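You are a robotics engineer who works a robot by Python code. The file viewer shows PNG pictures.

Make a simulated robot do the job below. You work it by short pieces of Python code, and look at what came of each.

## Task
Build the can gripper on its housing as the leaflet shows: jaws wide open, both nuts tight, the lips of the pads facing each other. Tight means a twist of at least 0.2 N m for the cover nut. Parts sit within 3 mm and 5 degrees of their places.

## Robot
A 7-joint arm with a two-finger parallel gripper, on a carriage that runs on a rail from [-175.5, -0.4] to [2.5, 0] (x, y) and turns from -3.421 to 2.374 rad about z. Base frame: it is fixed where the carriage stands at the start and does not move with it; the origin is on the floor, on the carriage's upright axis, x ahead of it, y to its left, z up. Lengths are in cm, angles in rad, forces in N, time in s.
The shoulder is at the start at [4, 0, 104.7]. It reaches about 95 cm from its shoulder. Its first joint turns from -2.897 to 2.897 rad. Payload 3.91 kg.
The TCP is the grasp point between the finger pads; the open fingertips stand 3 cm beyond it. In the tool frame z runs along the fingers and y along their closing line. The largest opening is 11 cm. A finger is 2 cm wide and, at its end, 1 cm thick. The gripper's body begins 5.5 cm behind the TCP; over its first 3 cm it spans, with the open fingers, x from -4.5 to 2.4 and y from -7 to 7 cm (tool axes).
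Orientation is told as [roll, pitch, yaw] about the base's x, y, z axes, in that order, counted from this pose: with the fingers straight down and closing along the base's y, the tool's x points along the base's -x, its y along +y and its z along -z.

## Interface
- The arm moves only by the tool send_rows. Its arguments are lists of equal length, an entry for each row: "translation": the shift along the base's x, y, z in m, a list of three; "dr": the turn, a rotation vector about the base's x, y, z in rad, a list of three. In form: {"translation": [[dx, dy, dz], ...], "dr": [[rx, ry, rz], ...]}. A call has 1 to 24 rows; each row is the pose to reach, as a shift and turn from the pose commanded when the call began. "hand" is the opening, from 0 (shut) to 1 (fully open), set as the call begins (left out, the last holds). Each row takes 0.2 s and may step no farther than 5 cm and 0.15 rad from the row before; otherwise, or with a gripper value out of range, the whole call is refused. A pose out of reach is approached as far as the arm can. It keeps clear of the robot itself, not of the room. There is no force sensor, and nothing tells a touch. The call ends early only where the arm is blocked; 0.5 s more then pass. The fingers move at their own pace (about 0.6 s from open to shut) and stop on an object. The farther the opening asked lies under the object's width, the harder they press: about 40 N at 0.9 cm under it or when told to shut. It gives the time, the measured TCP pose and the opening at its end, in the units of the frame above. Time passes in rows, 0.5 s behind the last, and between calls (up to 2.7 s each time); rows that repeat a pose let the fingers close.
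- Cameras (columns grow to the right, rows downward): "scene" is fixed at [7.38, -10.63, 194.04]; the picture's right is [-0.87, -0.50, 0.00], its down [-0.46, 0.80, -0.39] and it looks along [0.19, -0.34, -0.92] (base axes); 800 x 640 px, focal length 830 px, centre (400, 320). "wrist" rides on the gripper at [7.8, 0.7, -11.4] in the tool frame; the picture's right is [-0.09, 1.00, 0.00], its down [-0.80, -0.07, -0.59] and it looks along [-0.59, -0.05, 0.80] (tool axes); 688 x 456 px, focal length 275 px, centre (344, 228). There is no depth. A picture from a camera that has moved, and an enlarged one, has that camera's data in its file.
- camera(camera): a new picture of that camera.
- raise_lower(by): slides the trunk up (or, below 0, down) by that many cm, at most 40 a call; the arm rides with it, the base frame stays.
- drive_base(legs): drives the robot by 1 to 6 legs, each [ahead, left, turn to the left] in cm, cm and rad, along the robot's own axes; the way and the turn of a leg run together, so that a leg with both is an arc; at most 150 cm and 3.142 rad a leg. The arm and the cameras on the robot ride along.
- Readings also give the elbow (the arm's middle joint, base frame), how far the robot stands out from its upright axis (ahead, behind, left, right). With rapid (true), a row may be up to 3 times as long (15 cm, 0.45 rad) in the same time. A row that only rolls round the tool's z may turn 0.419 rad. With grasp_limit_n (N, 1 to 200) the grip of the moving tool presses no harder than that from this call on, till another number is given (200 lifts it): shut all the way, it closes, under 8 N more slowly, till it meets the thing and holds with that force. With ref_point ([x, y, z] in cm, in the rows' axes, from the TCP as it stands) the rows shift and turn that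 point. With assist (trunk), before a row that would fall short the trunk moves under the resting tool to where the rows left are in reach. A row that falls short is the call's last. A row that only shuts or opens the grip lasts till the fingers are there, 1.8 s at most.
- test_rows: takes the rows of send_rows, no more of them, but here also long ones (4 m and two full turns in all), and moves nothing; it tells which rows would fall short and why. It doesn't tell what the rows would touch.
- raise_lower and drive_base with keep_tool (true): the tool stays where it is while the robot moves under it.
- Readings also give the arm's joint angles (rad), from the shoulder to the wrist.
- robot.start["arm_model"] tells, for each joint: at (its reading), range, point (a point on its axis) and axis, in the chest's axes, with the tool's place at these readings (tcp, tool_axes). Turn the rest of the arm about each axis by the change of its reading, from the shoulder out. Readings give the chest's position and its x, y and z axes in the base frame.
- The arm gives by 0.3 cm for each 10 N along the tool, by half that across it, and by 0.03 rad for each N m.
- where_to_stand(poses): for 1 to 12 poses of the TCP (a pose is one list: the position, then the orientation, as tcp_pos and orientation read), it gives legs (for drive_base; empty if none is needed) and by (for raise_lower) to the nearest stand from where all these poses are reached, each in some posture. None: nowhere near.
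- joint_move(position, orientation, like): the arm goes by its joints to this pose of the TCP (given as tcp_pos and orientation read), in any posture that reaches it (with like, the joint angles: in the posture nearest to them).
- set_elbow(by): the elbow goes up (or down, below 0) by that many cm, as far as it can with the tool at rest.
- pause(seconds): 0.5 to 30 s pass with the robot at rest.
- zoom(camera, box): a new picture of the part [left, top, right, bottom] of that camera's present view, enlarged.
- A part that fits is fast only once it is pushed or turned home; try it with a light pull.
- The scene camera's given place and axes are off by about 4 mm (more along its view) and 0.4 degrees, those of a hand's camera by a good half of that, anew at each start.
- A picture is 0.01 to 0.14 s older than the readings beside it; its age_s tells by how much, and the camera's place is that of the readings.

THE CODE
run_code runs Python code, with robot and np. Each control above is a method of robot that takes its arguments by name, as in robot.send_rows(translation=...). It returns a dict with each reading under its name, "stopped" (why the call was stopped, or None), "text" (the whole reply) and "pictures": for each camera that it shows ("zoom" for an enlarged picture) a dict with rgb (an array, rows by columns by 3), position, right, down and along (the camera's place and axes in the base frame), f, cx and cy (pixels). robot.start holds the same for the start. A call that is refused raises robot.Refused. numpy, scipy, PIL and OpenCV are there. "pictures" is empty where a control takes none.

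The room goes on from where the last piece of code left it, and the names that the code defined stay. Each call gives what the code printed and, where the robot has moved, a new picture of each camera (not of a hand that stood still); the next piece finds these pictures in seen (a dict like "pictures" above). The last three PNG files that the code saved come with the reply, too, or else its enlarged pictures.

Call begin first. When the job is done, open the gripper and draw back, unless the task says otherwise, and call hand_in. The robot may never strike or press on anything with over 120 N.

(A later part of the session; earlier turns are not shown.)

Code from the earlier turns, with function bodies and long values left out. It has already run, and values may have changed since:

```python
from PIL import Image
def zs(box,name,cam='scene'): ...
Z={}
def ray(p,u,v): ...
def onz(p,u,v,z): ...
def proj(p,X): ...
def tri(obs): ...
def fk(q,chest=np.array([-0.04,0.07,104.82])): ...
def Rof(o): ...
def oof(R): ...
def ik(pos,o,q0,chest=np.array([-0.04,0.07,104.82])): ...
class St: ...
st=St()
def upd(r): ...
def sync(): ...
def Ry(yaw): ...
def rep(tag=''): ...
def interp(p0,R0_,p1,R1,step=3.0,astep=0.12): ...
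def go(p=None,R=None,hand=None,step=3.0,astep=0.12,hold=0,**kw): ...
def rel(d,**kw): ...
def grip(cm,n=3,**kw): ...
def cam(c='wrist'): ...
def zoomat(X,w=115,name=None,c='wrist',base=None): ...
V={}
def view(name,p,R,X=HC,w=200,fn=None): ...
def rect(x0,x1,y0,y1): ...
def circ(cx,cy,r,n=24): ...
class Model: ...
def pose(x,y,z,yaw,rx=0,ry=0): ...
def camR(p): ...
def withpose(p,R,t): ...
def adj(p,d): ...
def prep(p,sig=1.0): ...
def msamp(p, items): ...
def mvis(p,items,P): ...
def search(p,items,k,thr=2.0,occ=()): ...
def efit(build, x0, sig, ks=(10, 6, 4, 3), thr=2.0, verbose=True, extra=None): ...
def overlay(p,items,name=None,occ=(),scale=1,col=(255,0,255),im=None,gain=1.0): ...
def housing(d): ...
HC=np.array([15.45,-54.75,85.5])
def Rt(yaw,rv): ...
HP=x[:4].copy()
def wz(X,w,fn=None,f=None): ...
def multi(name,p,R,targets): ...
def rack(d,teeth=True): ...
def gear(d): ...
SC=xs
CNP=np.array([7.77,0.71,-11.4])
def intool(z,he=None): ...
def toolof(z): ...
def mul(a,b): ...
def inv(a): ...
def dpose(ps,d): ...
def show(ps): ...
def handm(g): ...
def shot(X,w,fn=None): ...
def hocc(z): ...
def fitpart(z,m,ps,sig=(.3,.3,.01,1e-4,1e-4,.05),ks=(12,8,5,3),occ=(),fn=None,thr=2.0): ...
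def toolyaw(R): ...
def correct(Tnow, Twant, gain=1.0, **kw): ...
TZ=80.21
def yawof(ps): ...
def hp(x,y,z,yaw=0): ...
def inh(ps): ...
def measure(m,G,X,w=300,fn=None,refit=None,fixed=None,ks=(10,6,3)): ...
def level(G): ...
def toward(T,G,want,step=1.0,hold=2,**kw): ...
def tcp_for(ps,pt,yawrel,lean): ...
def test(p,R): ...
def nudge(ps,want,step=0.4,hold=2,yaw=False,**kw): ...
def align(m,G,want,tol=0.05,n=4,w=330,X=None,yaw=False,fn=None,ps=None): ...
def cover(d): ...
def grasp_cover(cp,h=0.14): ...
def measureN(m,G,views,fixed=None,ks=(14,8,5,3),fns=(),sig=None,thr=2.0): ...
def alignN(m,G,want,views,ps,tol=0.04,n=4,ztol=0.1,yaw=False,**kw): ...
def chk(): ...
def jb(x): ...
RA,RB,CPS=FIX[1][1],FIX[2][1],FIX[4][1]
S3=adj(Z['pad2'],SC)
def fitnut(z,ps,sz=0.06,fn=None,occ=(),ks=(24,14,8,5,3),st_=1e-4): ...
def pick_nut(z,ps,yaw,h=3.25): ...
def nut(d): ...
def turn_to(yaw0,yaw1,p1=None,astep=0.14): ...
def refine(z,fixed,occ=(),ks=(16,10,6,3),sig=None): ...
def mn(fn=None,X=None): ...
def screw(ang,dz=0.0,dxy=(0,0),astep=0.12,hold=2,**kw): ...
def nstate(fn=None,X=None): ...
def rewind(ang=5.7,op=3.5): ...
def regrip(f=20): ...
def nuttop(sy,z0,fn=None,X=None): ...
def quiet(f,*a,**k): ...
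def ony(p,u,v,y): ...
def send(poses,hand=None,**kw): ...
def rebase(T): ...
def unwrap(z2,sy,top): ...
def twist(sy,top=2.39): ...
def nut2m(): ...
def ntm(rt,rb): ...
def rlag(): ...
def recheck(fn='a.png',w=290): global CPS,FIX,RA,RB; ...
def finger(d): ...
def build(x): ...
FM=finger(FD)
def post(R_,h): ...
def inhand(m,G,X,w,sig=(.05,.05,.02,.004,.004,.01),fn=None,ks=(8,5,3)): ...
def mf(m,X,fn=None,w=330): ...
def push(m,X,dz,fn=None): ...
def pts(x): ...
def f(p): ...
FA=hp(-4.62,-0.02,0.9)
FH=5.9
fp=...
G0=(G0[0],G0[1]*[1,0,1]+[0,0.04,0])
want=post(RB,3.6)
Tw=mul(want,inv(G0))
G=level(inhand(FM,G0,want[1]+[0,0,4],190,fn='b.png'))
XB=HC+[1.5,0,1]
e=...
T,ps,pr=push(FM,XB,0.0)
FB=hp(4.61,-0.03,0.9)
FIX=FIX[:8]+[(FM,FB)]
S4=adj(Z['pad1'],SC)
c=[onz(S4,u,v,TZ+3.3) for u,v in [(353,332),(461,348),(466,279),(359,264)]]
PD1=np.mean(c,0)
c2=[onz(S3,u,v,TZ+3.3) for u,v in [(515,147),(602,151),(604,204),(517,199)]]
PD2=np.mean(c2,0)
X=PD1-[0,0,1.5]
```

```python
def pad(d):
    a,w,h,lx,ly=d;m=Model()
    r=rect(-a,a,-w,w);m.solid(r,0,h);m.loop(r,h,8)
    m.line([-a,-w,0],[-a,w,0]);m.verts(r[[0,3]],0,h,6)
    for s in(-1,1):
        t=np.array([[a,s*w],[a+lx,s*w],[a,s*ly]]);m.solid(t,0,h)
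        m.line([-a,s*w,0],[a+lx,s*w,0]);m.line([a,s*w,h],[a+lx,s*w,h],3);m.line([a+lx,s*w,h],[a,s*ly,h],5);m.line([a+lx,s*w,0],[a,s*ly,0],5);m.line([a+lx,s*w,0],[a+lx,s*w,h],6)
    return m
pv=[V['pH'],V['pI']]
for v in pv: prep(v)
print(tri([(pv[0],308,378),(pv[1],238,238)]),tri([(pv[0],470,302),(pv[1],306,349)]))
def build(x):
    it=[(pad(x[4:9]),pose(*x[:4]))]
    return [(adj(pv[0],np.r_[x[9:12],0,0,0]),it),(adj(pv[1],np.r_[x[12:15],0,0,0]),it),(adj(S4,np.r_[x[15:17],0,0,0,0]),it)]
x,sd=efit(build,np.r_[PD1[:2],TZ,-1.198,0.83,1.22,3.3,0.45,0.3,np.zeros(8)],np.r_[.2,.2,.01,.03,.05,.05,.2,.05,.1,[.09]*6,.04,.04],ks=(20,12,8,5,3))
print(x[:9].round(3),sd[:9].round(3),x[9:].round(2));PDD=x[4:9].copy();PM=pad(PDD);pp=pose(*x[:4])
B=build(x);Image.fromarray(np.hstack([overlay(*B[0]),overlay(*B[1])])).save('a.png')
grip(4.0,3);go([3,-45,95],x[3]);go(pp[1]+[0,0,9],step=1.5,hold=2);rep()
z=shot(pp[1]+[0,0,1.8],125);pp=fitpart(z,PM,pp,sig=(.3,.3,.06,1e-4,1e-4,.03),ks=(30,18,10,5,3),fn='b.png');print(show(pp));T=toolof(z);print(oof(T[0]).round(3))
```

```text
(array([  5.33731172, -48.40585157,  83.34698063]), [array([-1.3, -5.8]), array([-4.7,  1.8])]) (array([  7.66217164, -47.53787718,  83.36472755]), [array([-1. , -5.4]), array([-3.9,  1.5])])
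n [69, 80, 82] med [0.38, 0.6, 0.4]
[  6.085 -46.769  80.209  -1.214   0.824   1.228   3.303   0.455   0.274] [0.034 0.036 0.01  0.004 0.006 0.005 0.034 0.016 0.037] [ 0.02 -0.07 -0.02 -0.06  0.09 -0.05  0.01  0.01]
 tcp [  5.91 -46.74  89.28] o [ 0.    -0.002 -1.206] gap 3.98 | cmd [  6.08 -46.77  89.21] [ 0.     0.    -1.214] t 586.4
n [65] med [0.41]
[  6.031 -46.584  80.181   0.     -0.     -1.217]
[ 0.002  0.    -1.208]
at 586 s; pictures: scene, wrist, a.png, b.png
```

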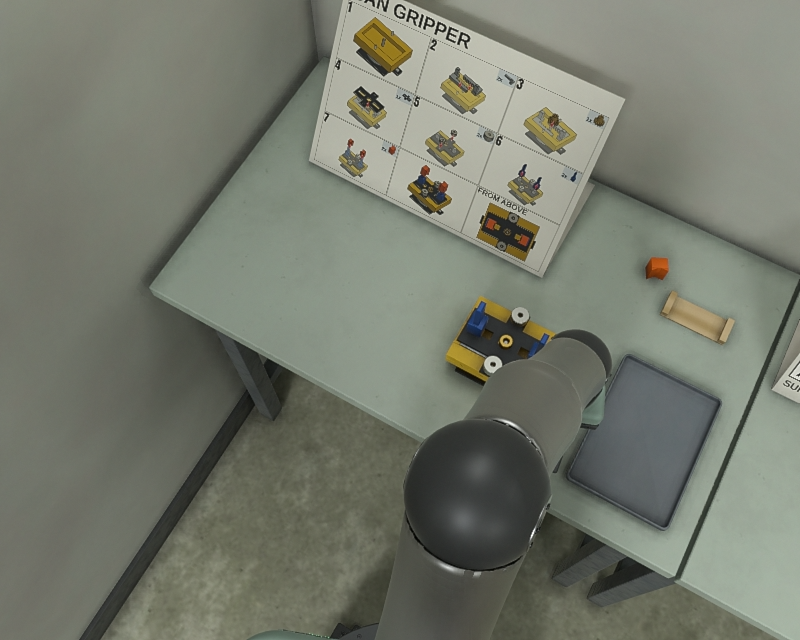

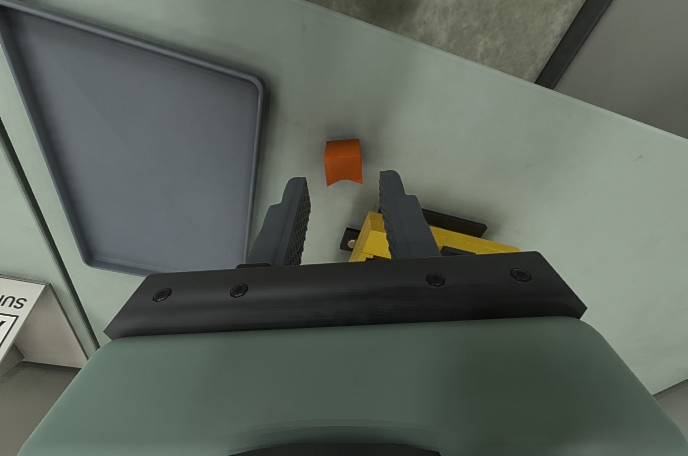

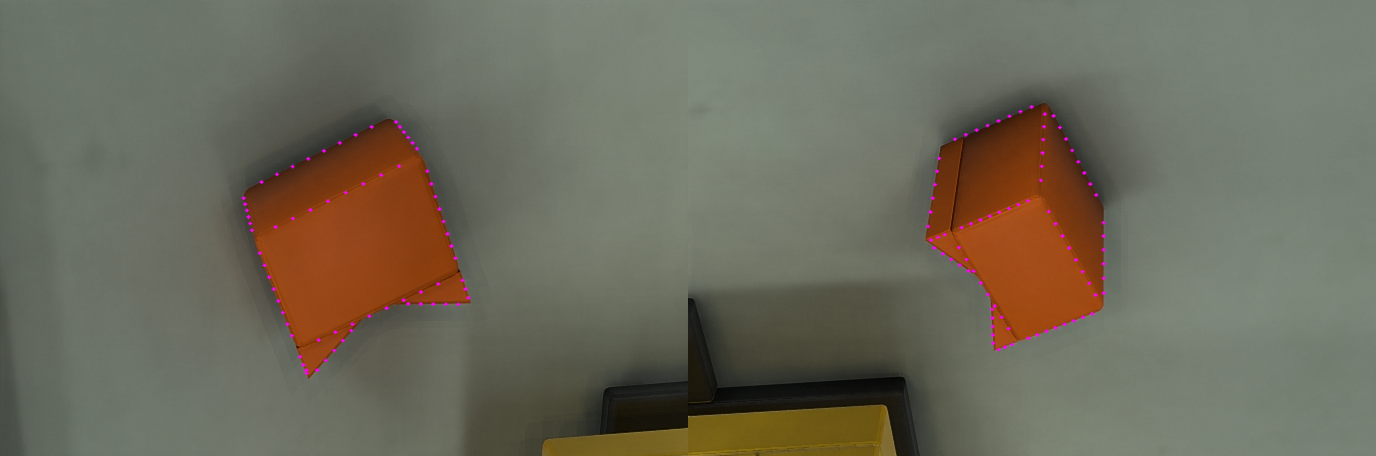

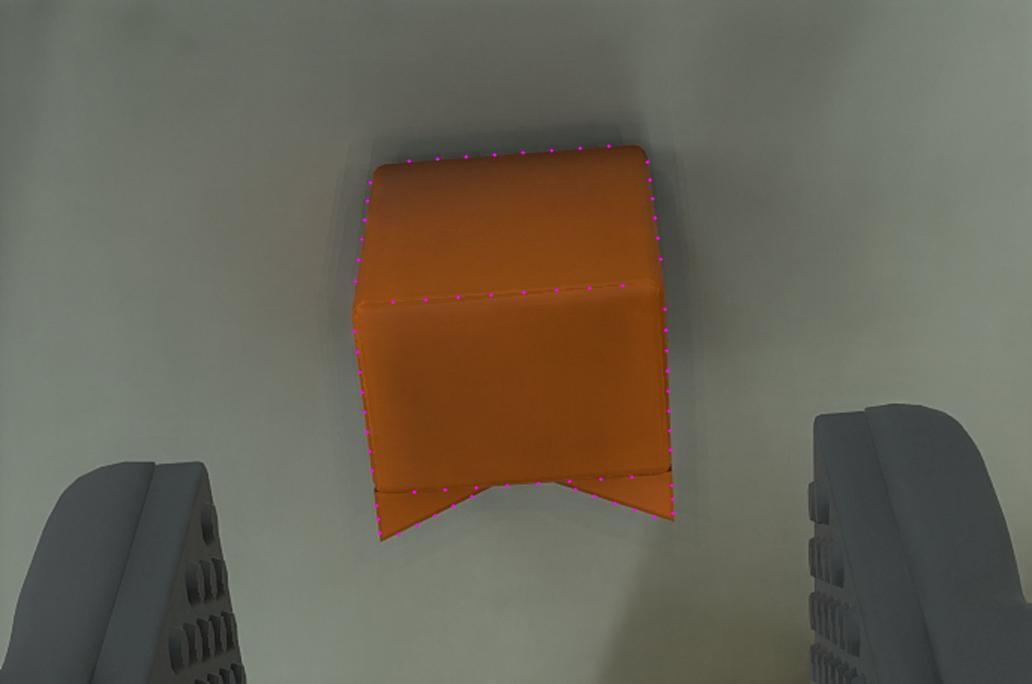

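```python
def pick_pad(z,pp,rel_yaw,PH=4.0):
    T=toolof(z);rebase(T);go(pp[1]+[0,0,PH+1.5],yawof(pp)+rel_yaw,step=0.8,hold=2);zz=[]
    for i in range(4):
        z=shot(pp[1]+[0,0,1.8],150);pp=fitpart(z,PM,pose(*pp[1][:2],TZ,yawof(pp)),sig=(.3,.3,.08,1e-4,1e-4,.02),ks=(24,14,8,4));T=toolof(z);e=T[1]-pp[1]-[0,0,PH];print(show(pp),e.round(2),st.p)
        if (np.abs(e[:2]).max()<0.13 and abs(e[2])<0.2) or i==3: break
        go(st.cp-e*(1 if i==0 else .7),step=0.5,hold=2)
    G0=level(mul(inv(T),pp));print('G0',G0[1].round(3),'by reading',round(st.p[2]-TZ,2),'by camera',round(T[1][2]-TZ,2))
    G0=(G0[0],G0[1]*[1,0,1]+[0,0.025,0])
    grip(3.0,2);grip(0,5,grasp_limit_n=200);rep();return G0
G0=pick_pad(z,pp,0.0)
rel([-0.3,0.3,1.0],step=0.5);go([st.cp[0],st.cp[1],101],step=2)
z=recheck if False else None
def blade(F_,h,yaw): return mul(F_,pose(0,0,h-0.9,yaw))
want=blade(FB,9.2,np.pi);Tw=mul(want,inv(G0));print(Tw[1])
go([16,-48,101],-2.3);go([Tw[1][0],Tw[1][1],101],Tw[0]);go(Tw[1],Tw[0],step=0.8,hold=2);rep()
G=level(inhand(PM,G0,want[1]+[0,0,1.8],150,fn='b.png',ks=(10,6,3)))
XP=HC+[1.5,0,3];T,ps=mf(PM,XP,'a.png',w=330)
```

```text
n [66] med [0.54]
[  6.125 -46.779  80.192   0.     -0.     -1.219] [-0.04 -0.08  1.47] [  5.77 -46.77  85.5 ]
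n [67] med [0.32]
[  5.963 -46.75   80.043   0.     -0.     -1.214] [ 0.01  0.02 -0.11] [  5.83 -46.57  84.03]
G0 [-0.017 -0.013  3.895] by reading 3.82 by camera 3.73
 tcp [  5.83 -46.57  84.03] o [ 0.001  0.001 -1.213] gap 2.46 | cmd [  6.07 -46.5   84.21] [ 0.     0.    -1.217] t 591.2
[ 20.11195673 -54.82977839  98.62441989]
 tcp [ 19.98 -54.92  98.54] o [-0.003 -0.003 -3.141] gap 2.46 | cmd [ 20.11 -54.83  98.62] [ 0.     0.    -3.141] t 599.7
n [36] med [0.43]
in hand [-0.051  0.027  3.895] [-0.    -0.001  0.001]
n [261] med [0.47]
part in housing [ 4.598 -0.048  9.135 -0.002 -0.003  3.14 ] G [-0.051  0.027  3.895] camfix [-0.14 -0.04  0.02]
at 600 s; pictures: scene, wrist, b.png, a.png
```

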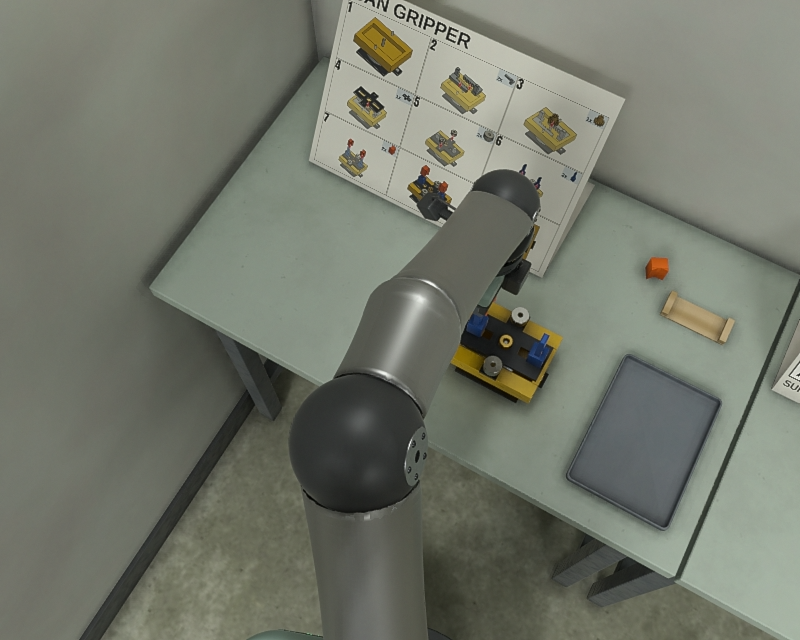

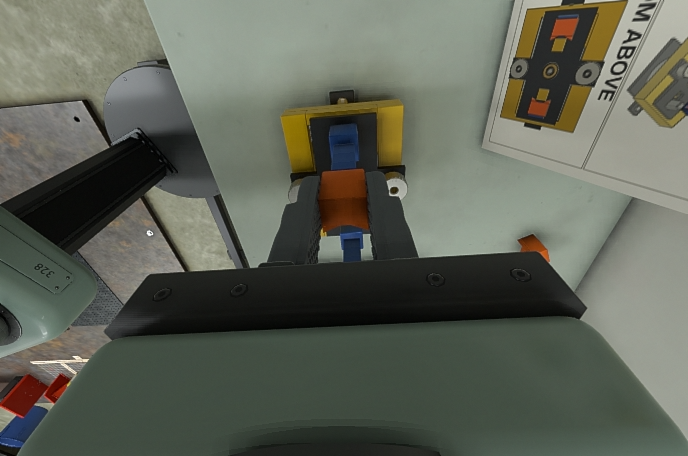

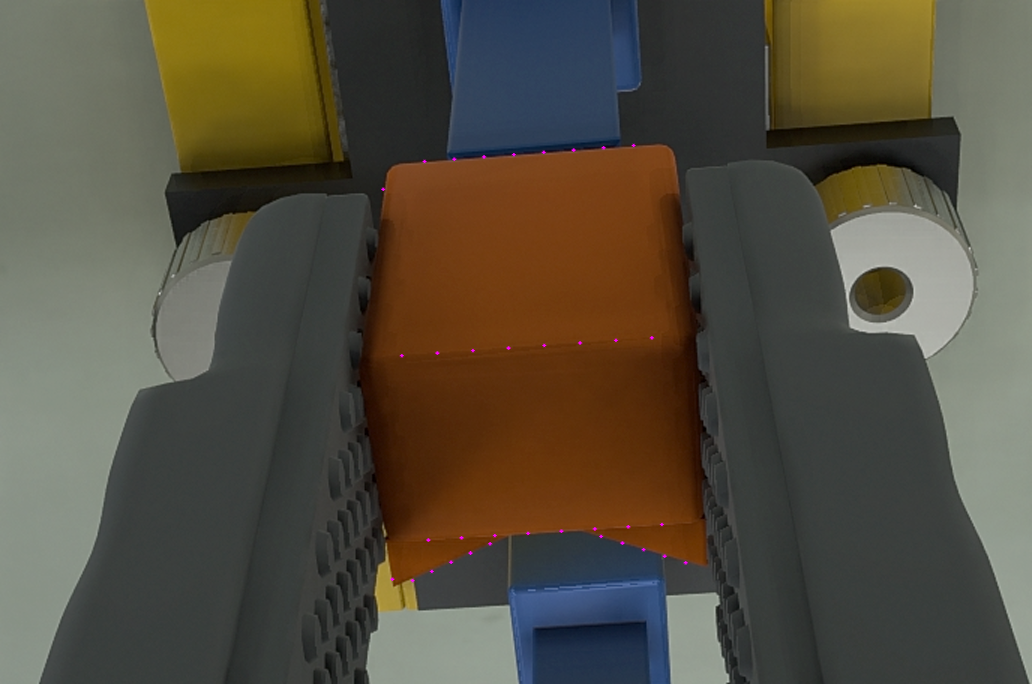

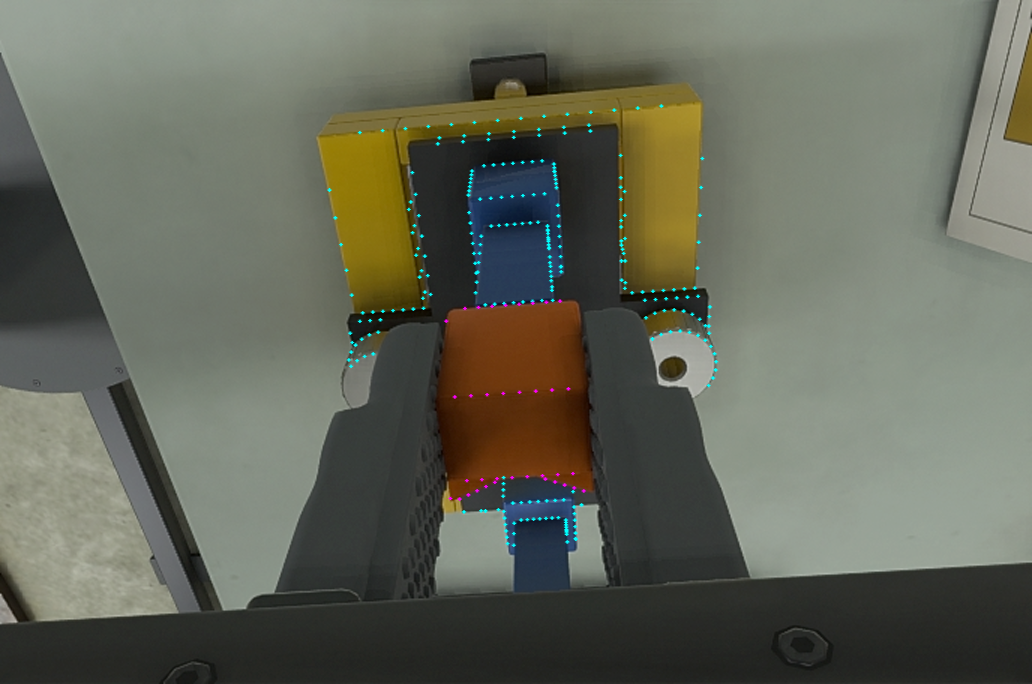

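```python
G=(G[0],G[1]+[0.035,0,-0.055])
def fit_blade(F_,X,fn=None):
    T,ps=mf(PM,X);z=st.z
    zc=shot(mul(F_,pose(0,0,4,0))[1],140);zc=withpose(zc,camR(z),z['position'])
    F2=fitpart(zc,FM,F_,sig=(.05,.05,.01,.015,.015,.02),ks=(10,6,3),occ=[(PM,ps)],fn=fn);print('finger',inh(F2),'tip',inh(mul(F2,pose(0,0,7.3,0)))[:3]);return T,ps,F2
rebase(T);rel([0,0,2.0],step=1.0,hold=2)
T,ps,FB2=fit_blade(FB,XP,'a.png')
```

```text
n [329] med [0.51]
part in housing [ 4.598 -0.059 11.316  0.    -0.002  3.142] G [-0.016  0.027  3.84 ] camfix [-0.05  0.13  0.08]
n [123] med [0.4]
finger [ 4.627 -0.064  0.901 -0.004  0.     0.006] tip [ 4.631 -0.035  8.201]
at 601 s; pictures: scene, wrist, a.png
```

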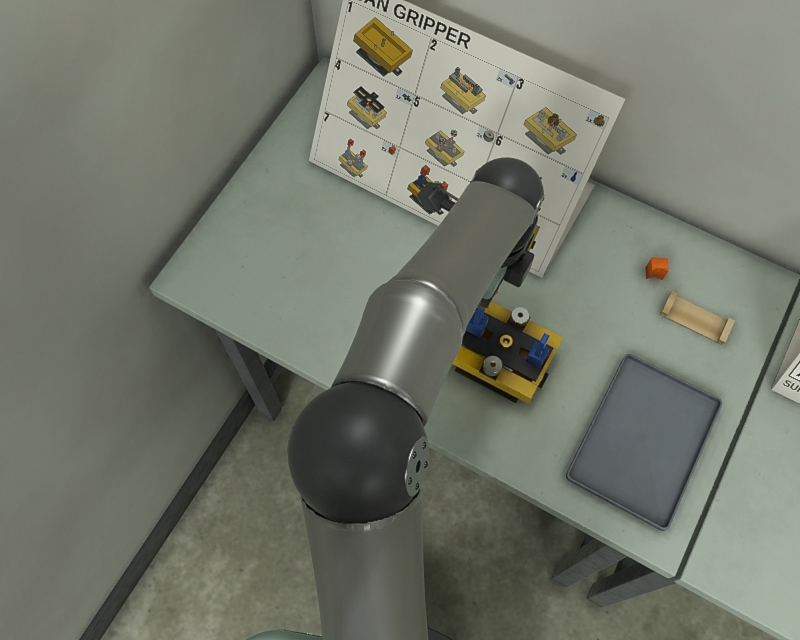

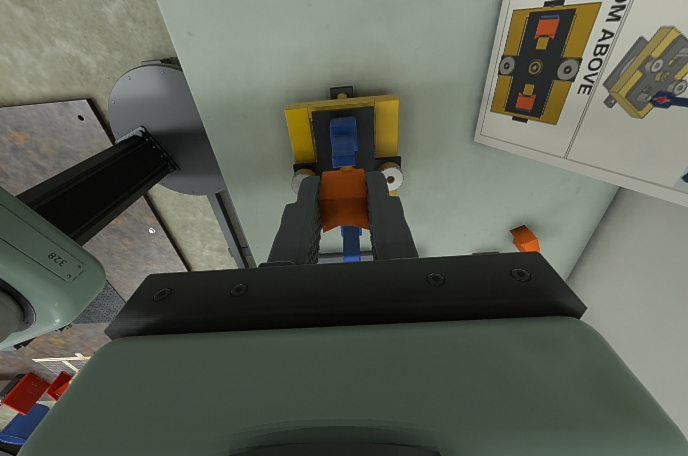

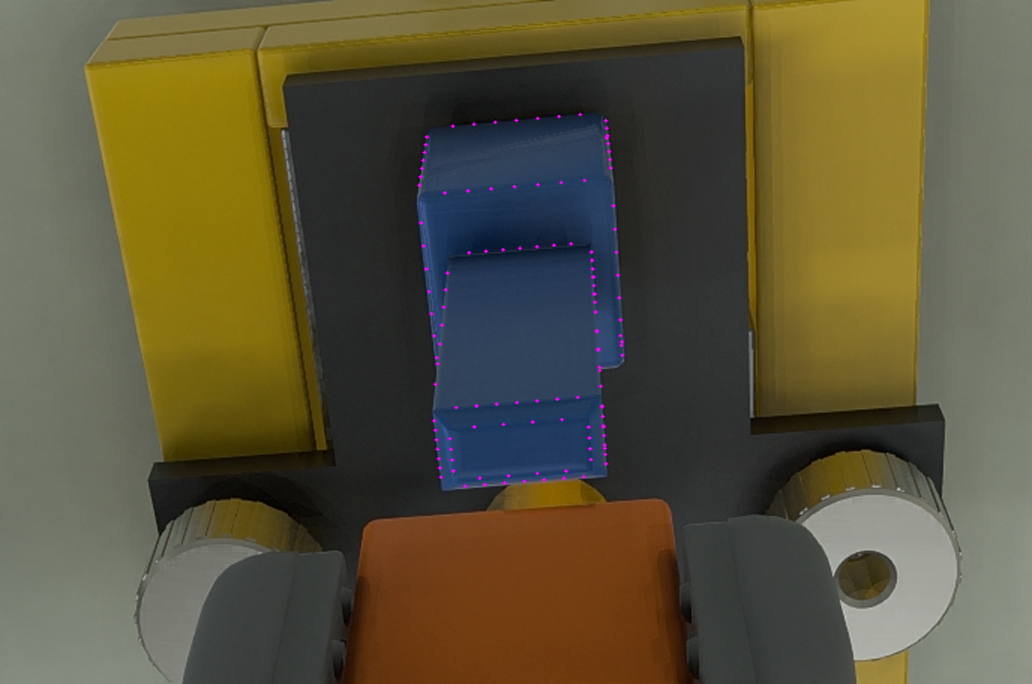

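```python
FB=FB2;FIX[8]=(FM,FB)
def put_pad(F_,X,T,ps,yaw,bias=0.0):
    tip=mul(F_,pose(0,0,7.3,0))[1]+[bias,0,0];tgt=lambda h:np.array([tip[0],tip[1],HP[2]+h])
    rebase(T);go(st.cp+tgt(8.65)-ps[1],mul(pose(0,0,0,yawof(F_)+yaw),inv(G))[0],step=0.6,hold=2);T,ps=mf(PM,X)
    e=ps[1]-tgt(0);print(e.round(2))
    for i in range(2):
        if np.abs(e[:2]).max()>0.085:
            rel([-0.6*e[0],-0.6*e[1],0],hold=2);T,ps=mf(PM,X);e=ps[1]-tgt(0);print(e.round(2))
    rel([-0.5*e[0],-0.5*e[1],0],hold=0);st.z0=0.0
    T,ps,pr=push(PM,X,st.cp[2]-G[1][2]-HP[2]-7.8,'a.png')
    return T,ps,pr
T,ps,pr=put_pad(FB,XP,T,ps,np.pi)
g=inhand(PM,G,ps[1]+[0,0,1.8],150,sig=(.1,.1,.05,.02,.02,.01),fn='b.png',ks=(10,6,3))
```

```text
n [238] med [0.49]
part in housing [ 4.674 -0.09   8.587 -0.001 -0.002  3.14 ] G [-0.016  0.027  3.84 ] camfix [-0.   -0.12 -0.02]
[ 0.04 -0.05  8.59]
part [ 4.646 -0.094  7.834 -0.003 -0.002 -3.141] press 0.03 read -0.17
n [38] med [0.34]
in hand [-0.042  0.042  3.86 ] [-0.003 -0.006  0.   ]
at 605 s; pictures: scene, wrist, a.png, b.png
```

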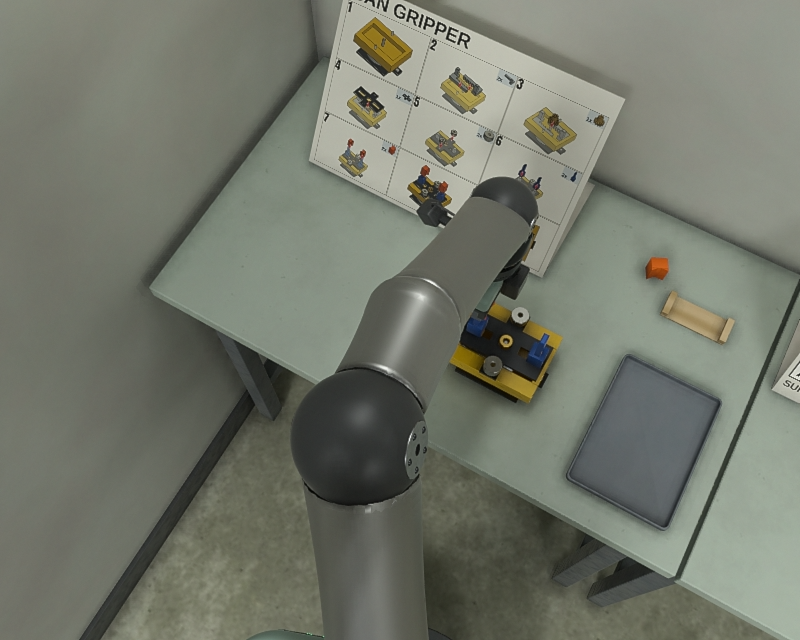

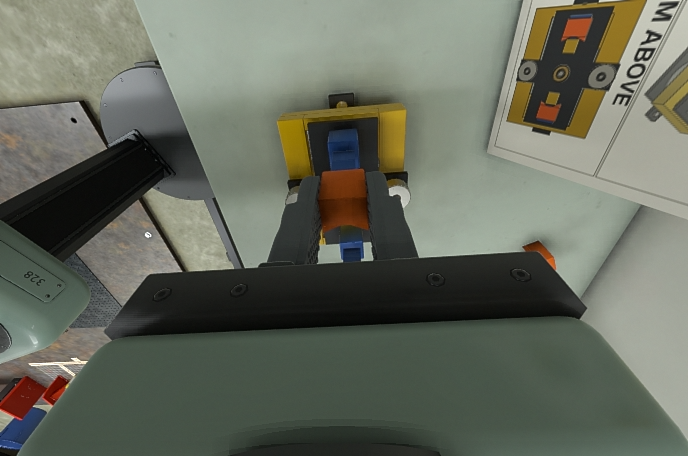

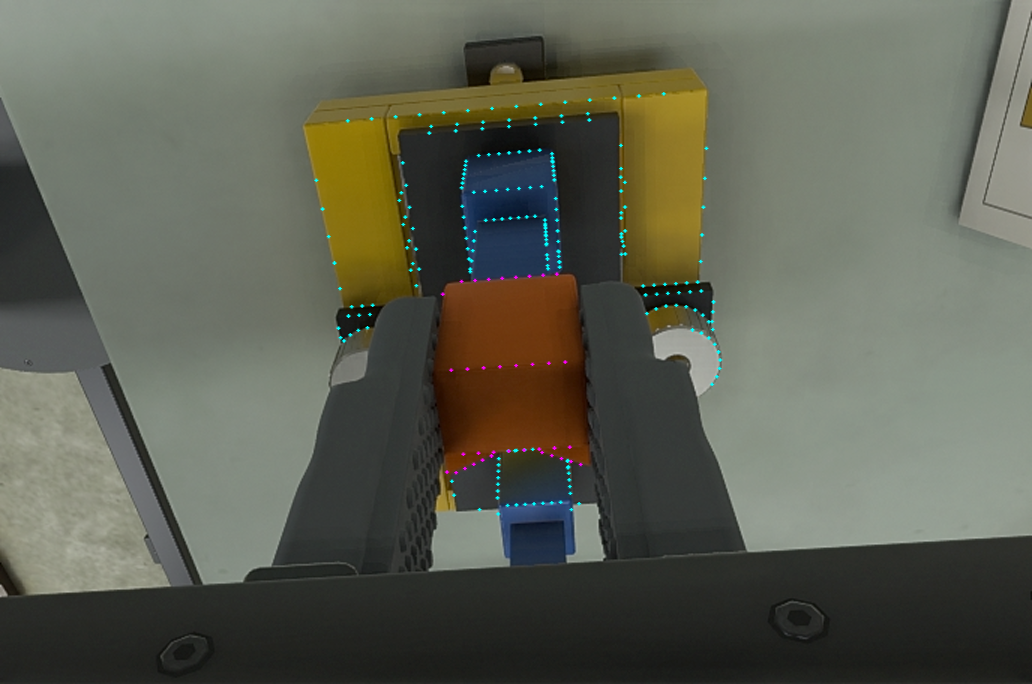

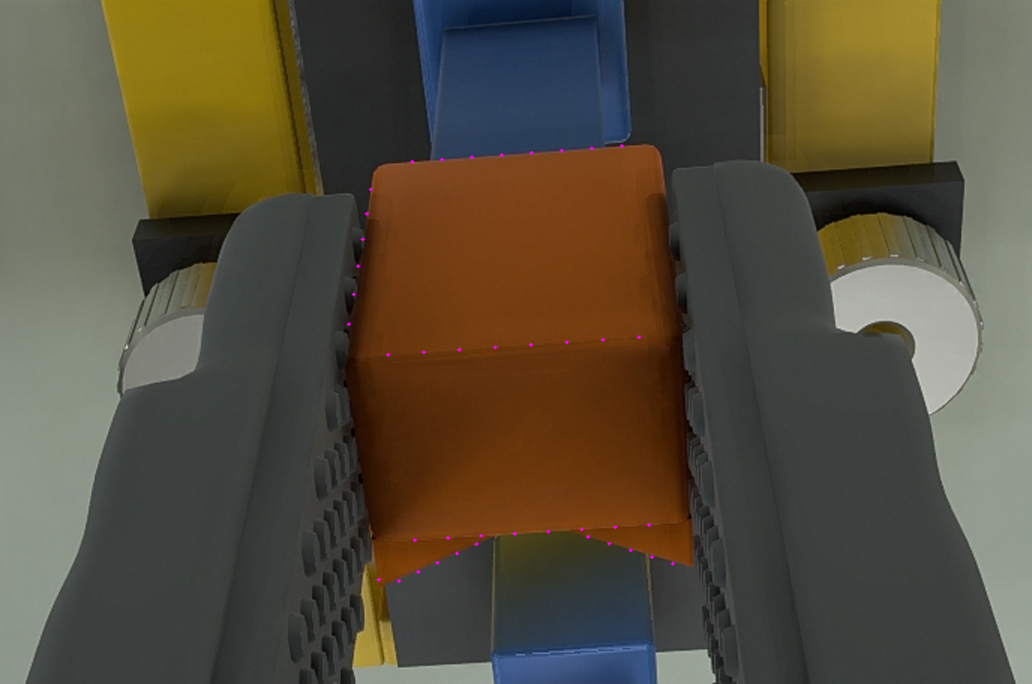

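```python
for i in range(9):
    T,ps,pr=push(PM,XP,0.6 if inh(ps)[2]>6.2 else 0.4,'a.png')
    if pr>0.7: break
g=inhand(PM,G,ps[1]+[0,0,1.8],150,sig=(.1,.1,.05,.02,.02,.01),ks=(10,6,3))
```

```text
part [ 4.639 -0.091  7.162 -0.002 -0.    -3.141] press -0.04 read -0.13
part [ 4.628 -0.092  6.516 -0.002 -0.002  3.141] press -0.08 read -0.19
part [ 4.61  -0.096  6.053 -0.001 -0.001 -3.132] press 0.05 read -0.11
part [ 4.671 -0.076  5.507 -0.003 -0.001 -3.133] press -0.09 read -0.13
part [ 4.663 -0.088  5.462 -0.001 -0.001 -3.133] press 0.26 read 0.19
part [ 4.667 -0.115  5.474  0.001  0.    -3.133] press 0.67 read 0.58
part [ 4.664 -0.133  5.463  0.001  0.001 -3.133] press 1.06 read 0.97
n [40] med [0.28]
in hand [-0.039  0.043  3.858] [-0.002 -0.005 -0.   ]
at 615 s; pictures: scene, wrist, a.png
```

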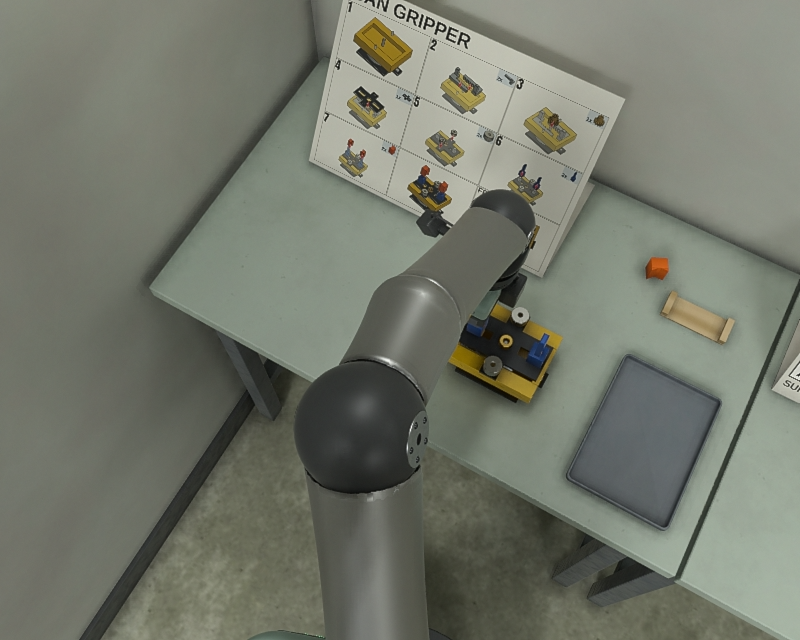

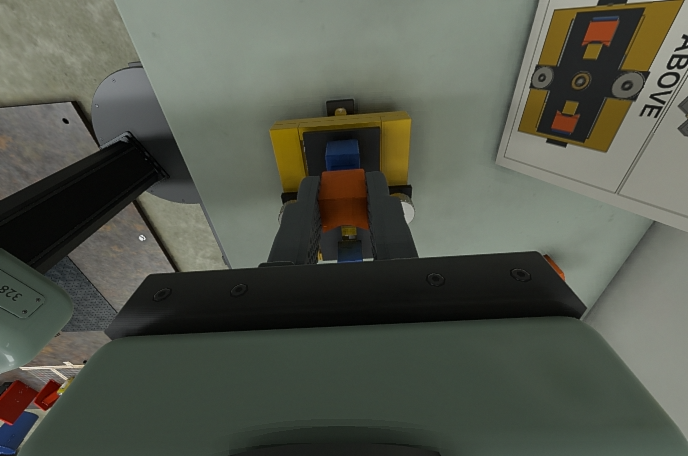

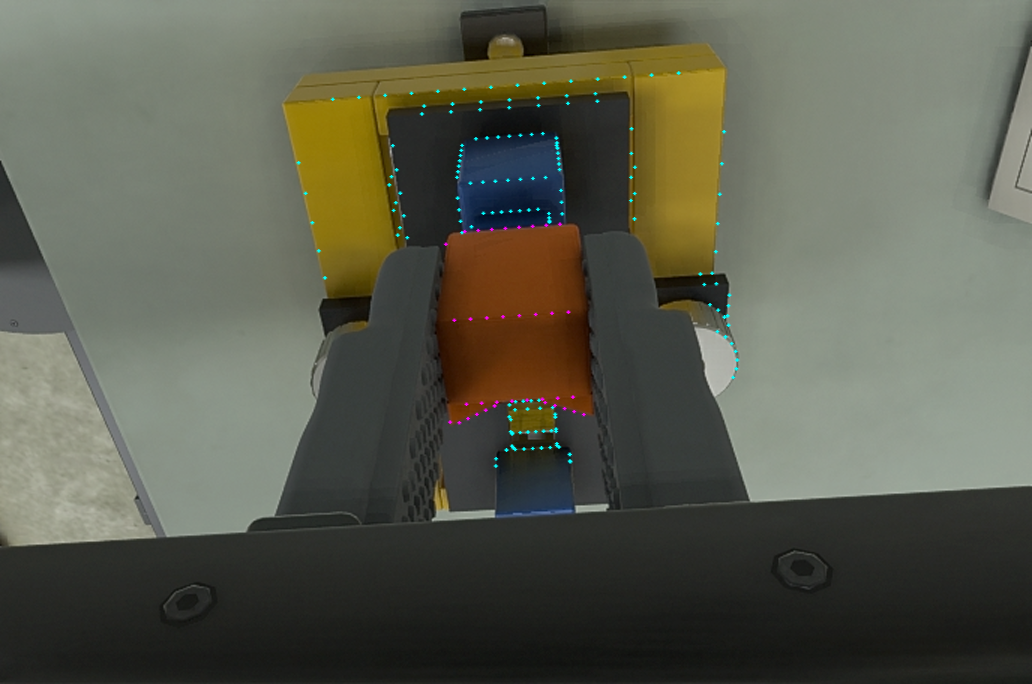

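```python
rel([0,0.06,pr-0.1],step=0.25,hold=1);grip(4.0,3);rel([0,0,5.5],step=1.0)
PB=hp(4.64,-0.06,5.46,np.pi);FIX=FIX[:9]+[(PM,PB)]
x,sd=efit(lambda x:[(S3,[(PM,pose(*x))])],[PD2[0],PD2[1],TZ,1.996],[.2,.2,.01,.05]);pp=pose(*x);print(x)
Rg,pg=tcp_for(pp,[-0.25,0,0.9],-np.pi,-0.28);w=pg-20.5*Rg[:,2];print(pg.round(2),oof(Rg).round(3),'wrist dist',np.linalg.norm(w-[3.75,-3.8,104.7]).round(1),'cam',(pg+Rg@CNP).round(1),'body',(pg+Rg@[-4.5,7,-5.5]).round(1),(pg+Rg@[-4.5,-7,-5.5]).round(1))
go([12,-58,102],-2.2);go([3,-68,101],Rg);go([1.5,-73,95],Rg);go(pg-5.5*Rg[:,2],Rg,step=1.5,hold=2);rep()
z=shot(pp[1]+[0,0,1.8],125);pp=fitpart(z,PM,pp,sig=(.3,.3,.06,1e-4,1e-4,.03),ks=(30,18,10,5,3),fn='b.png');print(show(pp));T=toolof(z)
```

```text
n [84] med [0.45]
[  1.52365299 -78.85100847  80.20995755   2.00941244]
[  1.28 -78.33  83.99] [ 0.    -0.28  -1.132] wrist dist 69.6 cam [ -2.6 -68.4  92.8] body [  8.8 -77.9  90.5] [ -3.9 -83.8  90.5]
 tcp [  0.26 -77.08  89.11] o [-0.004 -0.276 -1.134] gap 4.03 | cmd [  0.63 -76.95  89.28] [ 0.    -0.28  -1.132] t 626.5
n [71] med [0.41]
[  1.548 -78.864  80.284  -0.     -0.      2.025]
at 626 s; pictures: scene, wrist, b.png
```

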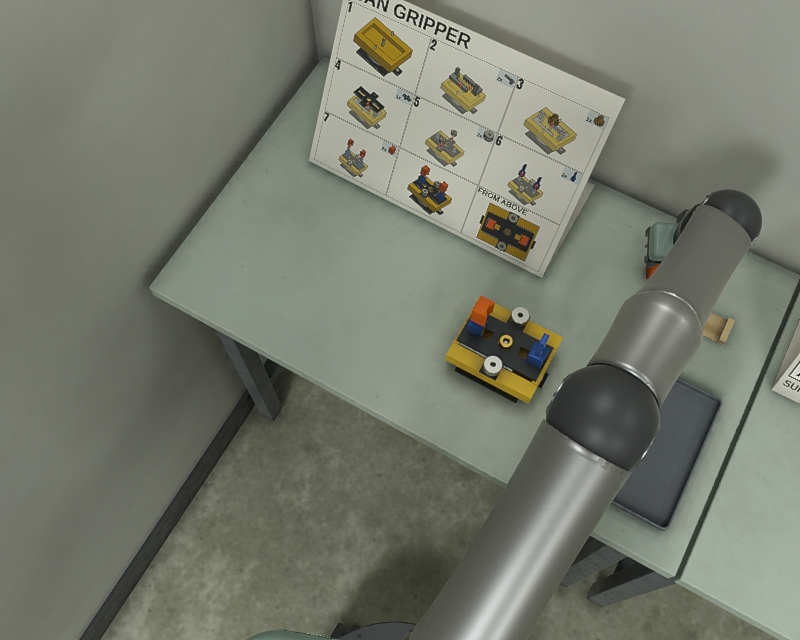

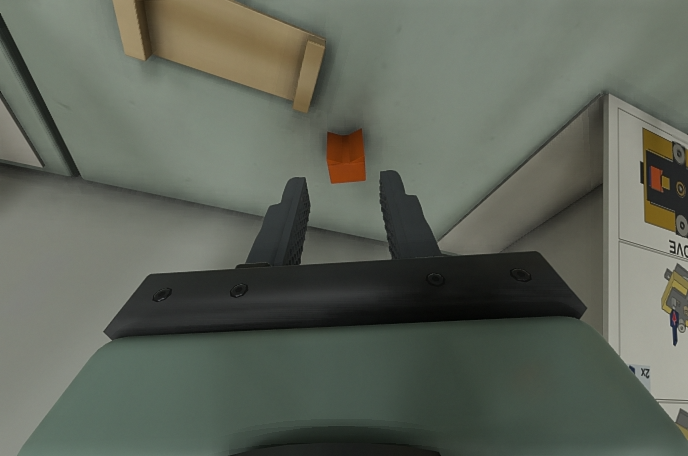

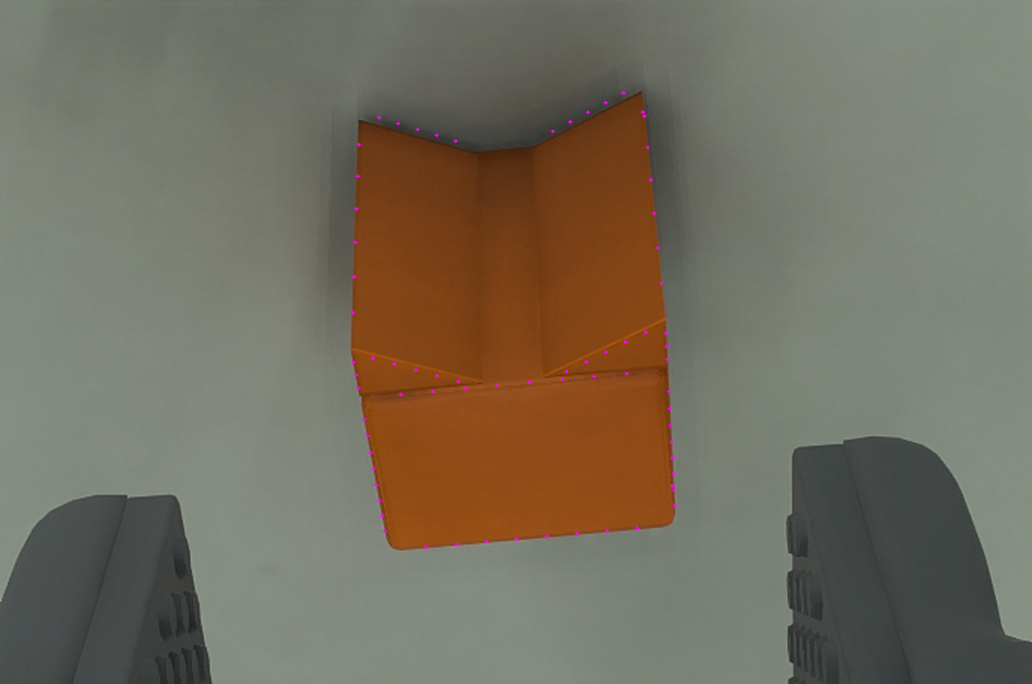

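```python
rebase(T);Rg,pg=tcp_for(pp,[-0.25,0,0.9],-np.pi,-0.28)
go(pg-1.2*Rg[:,2],Rg,step=0.8,hold=2)
for i in range(2):
    z=shot(pp[1]+[0,0,1.8],150);pp=fitpart(z,PM,pose(*pp[1][:2],TZ,yawof(pp)),sig=(.3,.3,.06,1e-4,1e-4,.02),ks=(24,14,8,4));T=toolof(z)
    Rg,pg=tcp_for(pp,[-0.25,0,0.9],-np.pi,-0.28);print(show(pp),(T[1]-pg).round(2))
    if i==0: go(st.cp+pg-T[1],step=0.5,hold=2)
assert np.abs(T[1]-pg).max()<0.3
grip(3.0,2);grip(0,5,grasp_limit_n=30);rep();zg=st.cp[2];Gl=mul(inv((st.cR,st.cp)),pose(*(pp[1]+st.cp-T[1]),yawof(pp)))
rel([0.3,0,1.0],step=0.4);rel([2,3,3],step=1.2)
np_=pose(3.5,-66,Gl and (mul((st.cR,np.r_[st.cp[:2],zg]),Gl)[1][2]),3.0);Tw=mul(np_,inv(Gl))
go(Tw[1]+[0,0,4],Tw[0],step=1.5);go(Tw[1]+[0,0,0.8],step=1.0);go(Tw[1]-[0,0,0.03],step=0.25,hold=2);rep()
grip(4.0,3);rel([-0.8,0.1,6],step=1.2);go([2,-66,97],-0.15)
turn_to(-0.15,3.0-2*np.pi,[2,-67,99]);pp=pose(3.5,-66,TZ,3.0);go(pp[1]+[0,0,9],step=1.5,hold=2);rep()
z=shot(pp[1]+[0,0,1.8],125);pp=fitpart(z,PM,pp,sig=(.3,.3,.06,1e-4,1e-4,.03),ks=(30,18,10,5,3),fn='b.png');print(show(pp))
```

```text
n [71] med [0.4]
[  1.509 -78.913  80.247  -0.      0.      2.023] [0.01 0.3  1.16]
n [70] med [0.31]
[  1.438 -78.835  80.178  -0.      0.      2.023] [-0.03  0.02  0.05]
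 tcp [  1.08 -78.26  83.86] o [ 0.003 -0.282 -1.113] gap 2.47 | cmd [  1.13 -78.34  84.06] [ 0.    -0.28  -1.117] t 631.7
 tcp [  2.83 -65.95  83.99] o [ 0.006 -0.283 -0.143] gap 2.47 | cmd [  2.9  -65.93  84.03] [ 0.   -0.28 -0.14] t 638.5
 tcp [  3.48 -65.95  89.14] o [ 0.007 -0.005  3.004] gap 3.94 | cmd [  3.5  -66.    89.21] [0. 0. 3.] t 648.9
n [68] med [0.6]
[  3.798 -66.076  80.176   0.     -0.      2.993]
at 649 s; pictures: scene, wrist, b.png
```

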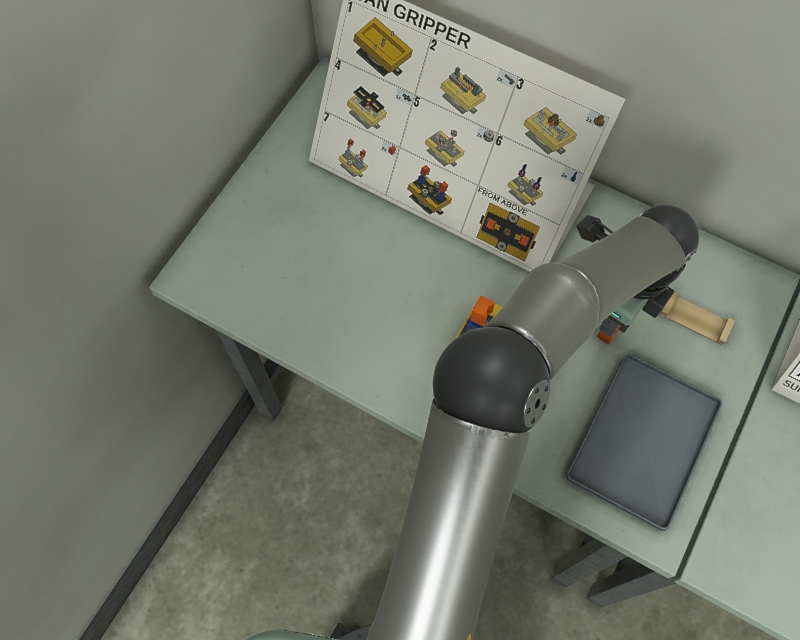

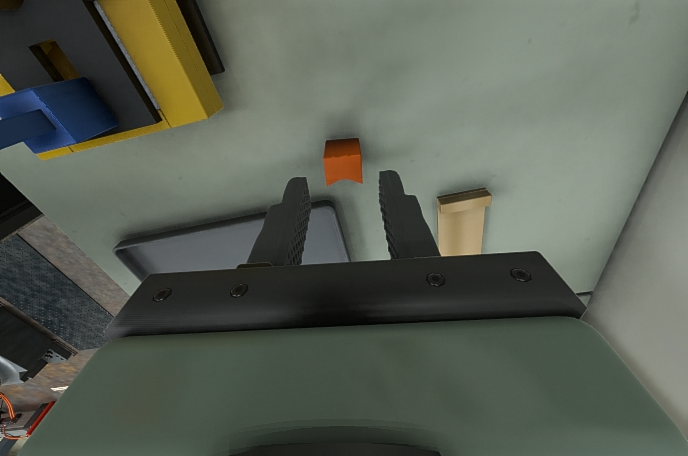

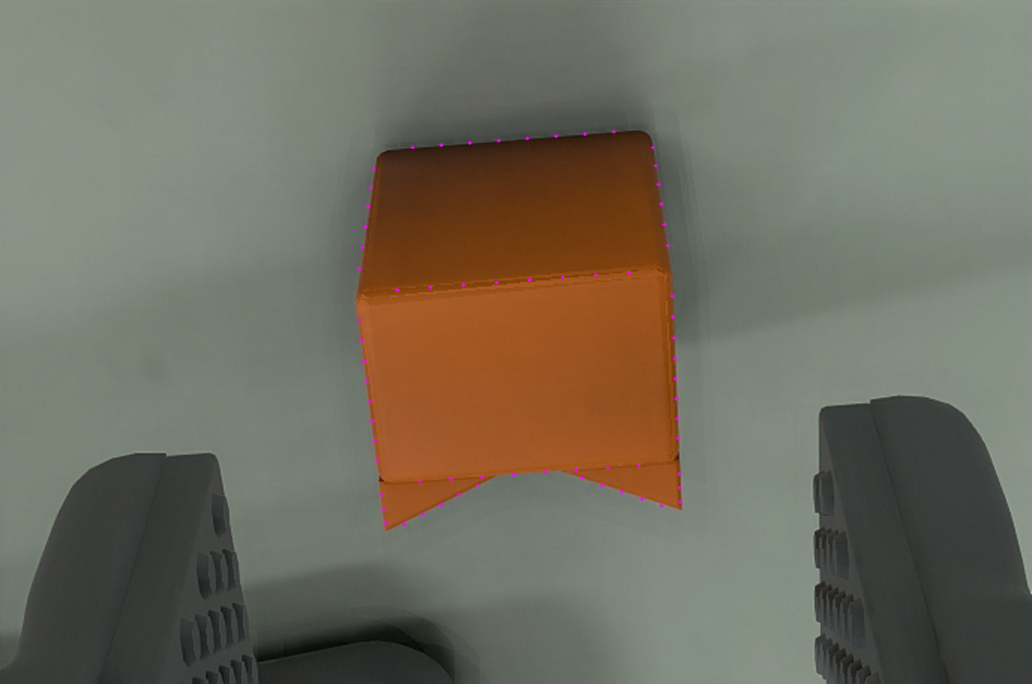

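```python
G0=pick_pad(z,pp,0.0)
rel([0,0,1.0],step=0.5);go([st.cp[0]-1,st.cp[1],101],step=2)
turn_to(toolyaw(st.cR)-2*np.pi,0.0,[3,-60,102])
want=blade(FA,11.2,0.0);Tw=mul(want,inv(G0));go([Tw[1][0],Tw[1][1],102],Tw[0]);go(Tw[1],Tw[0],step=0.8,hold=2);rep()
G=level(inhand(PM,G0,want[1]+[0,0,1.8],150,fn='b.png',ks=(10,6,3)))
XP=HC+[-1.5,0,3];T,ps,FA2=fit_blade(FA,XP,'a.png')
```

```text
n [68] med [0.47]
[  3.741 -66.086  80.287   0.     -0.      2.993] [-0.02 -0.03  1.57] [  3.53 -66.09  85.51]
n [67] med [0.63]
[  3.812 -66.036  80.178   0.     -0.      2.995] [-0.02  0.08 -0.04] [  3.6  -65.89  84.11]
G0 [0.007 0.08  3.958] by reading 3.9 by camera 3.93
 tcp [  3.6  -65.88  84.11] o [0.    0.003 2.994] gap 2.44 | cmd [  3.82 -66.05  84.11] [0.    0.    2.993] t 654.0
 tcp [ 10.68 -54.73 100.67] o [-0.004 -0.004  0.   ] gap 2.44 | cmd [ 10.87 -54.87 100.69] [ 0.     0.    -0.002] t 664.2
n [33] med [0.57]
in hand [-0.002  0.027  3.962] [-0.    -0.002  0.003]
n [344] med [0.69]
part in housing [-4.674  0.114 11.221 -0.005 -0.003  0.   ] G [-0.002  0.027  3.962] camfix [ 0.13 -0.01  0.03]
n [136] med [0.62]
finger [-4.675 -0.011  0.901  0.004  0.003  0.008] tip [-4.651 -0.041  8.201]
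at 664 s; pictures: scene, wrist, b.png, a.png
```

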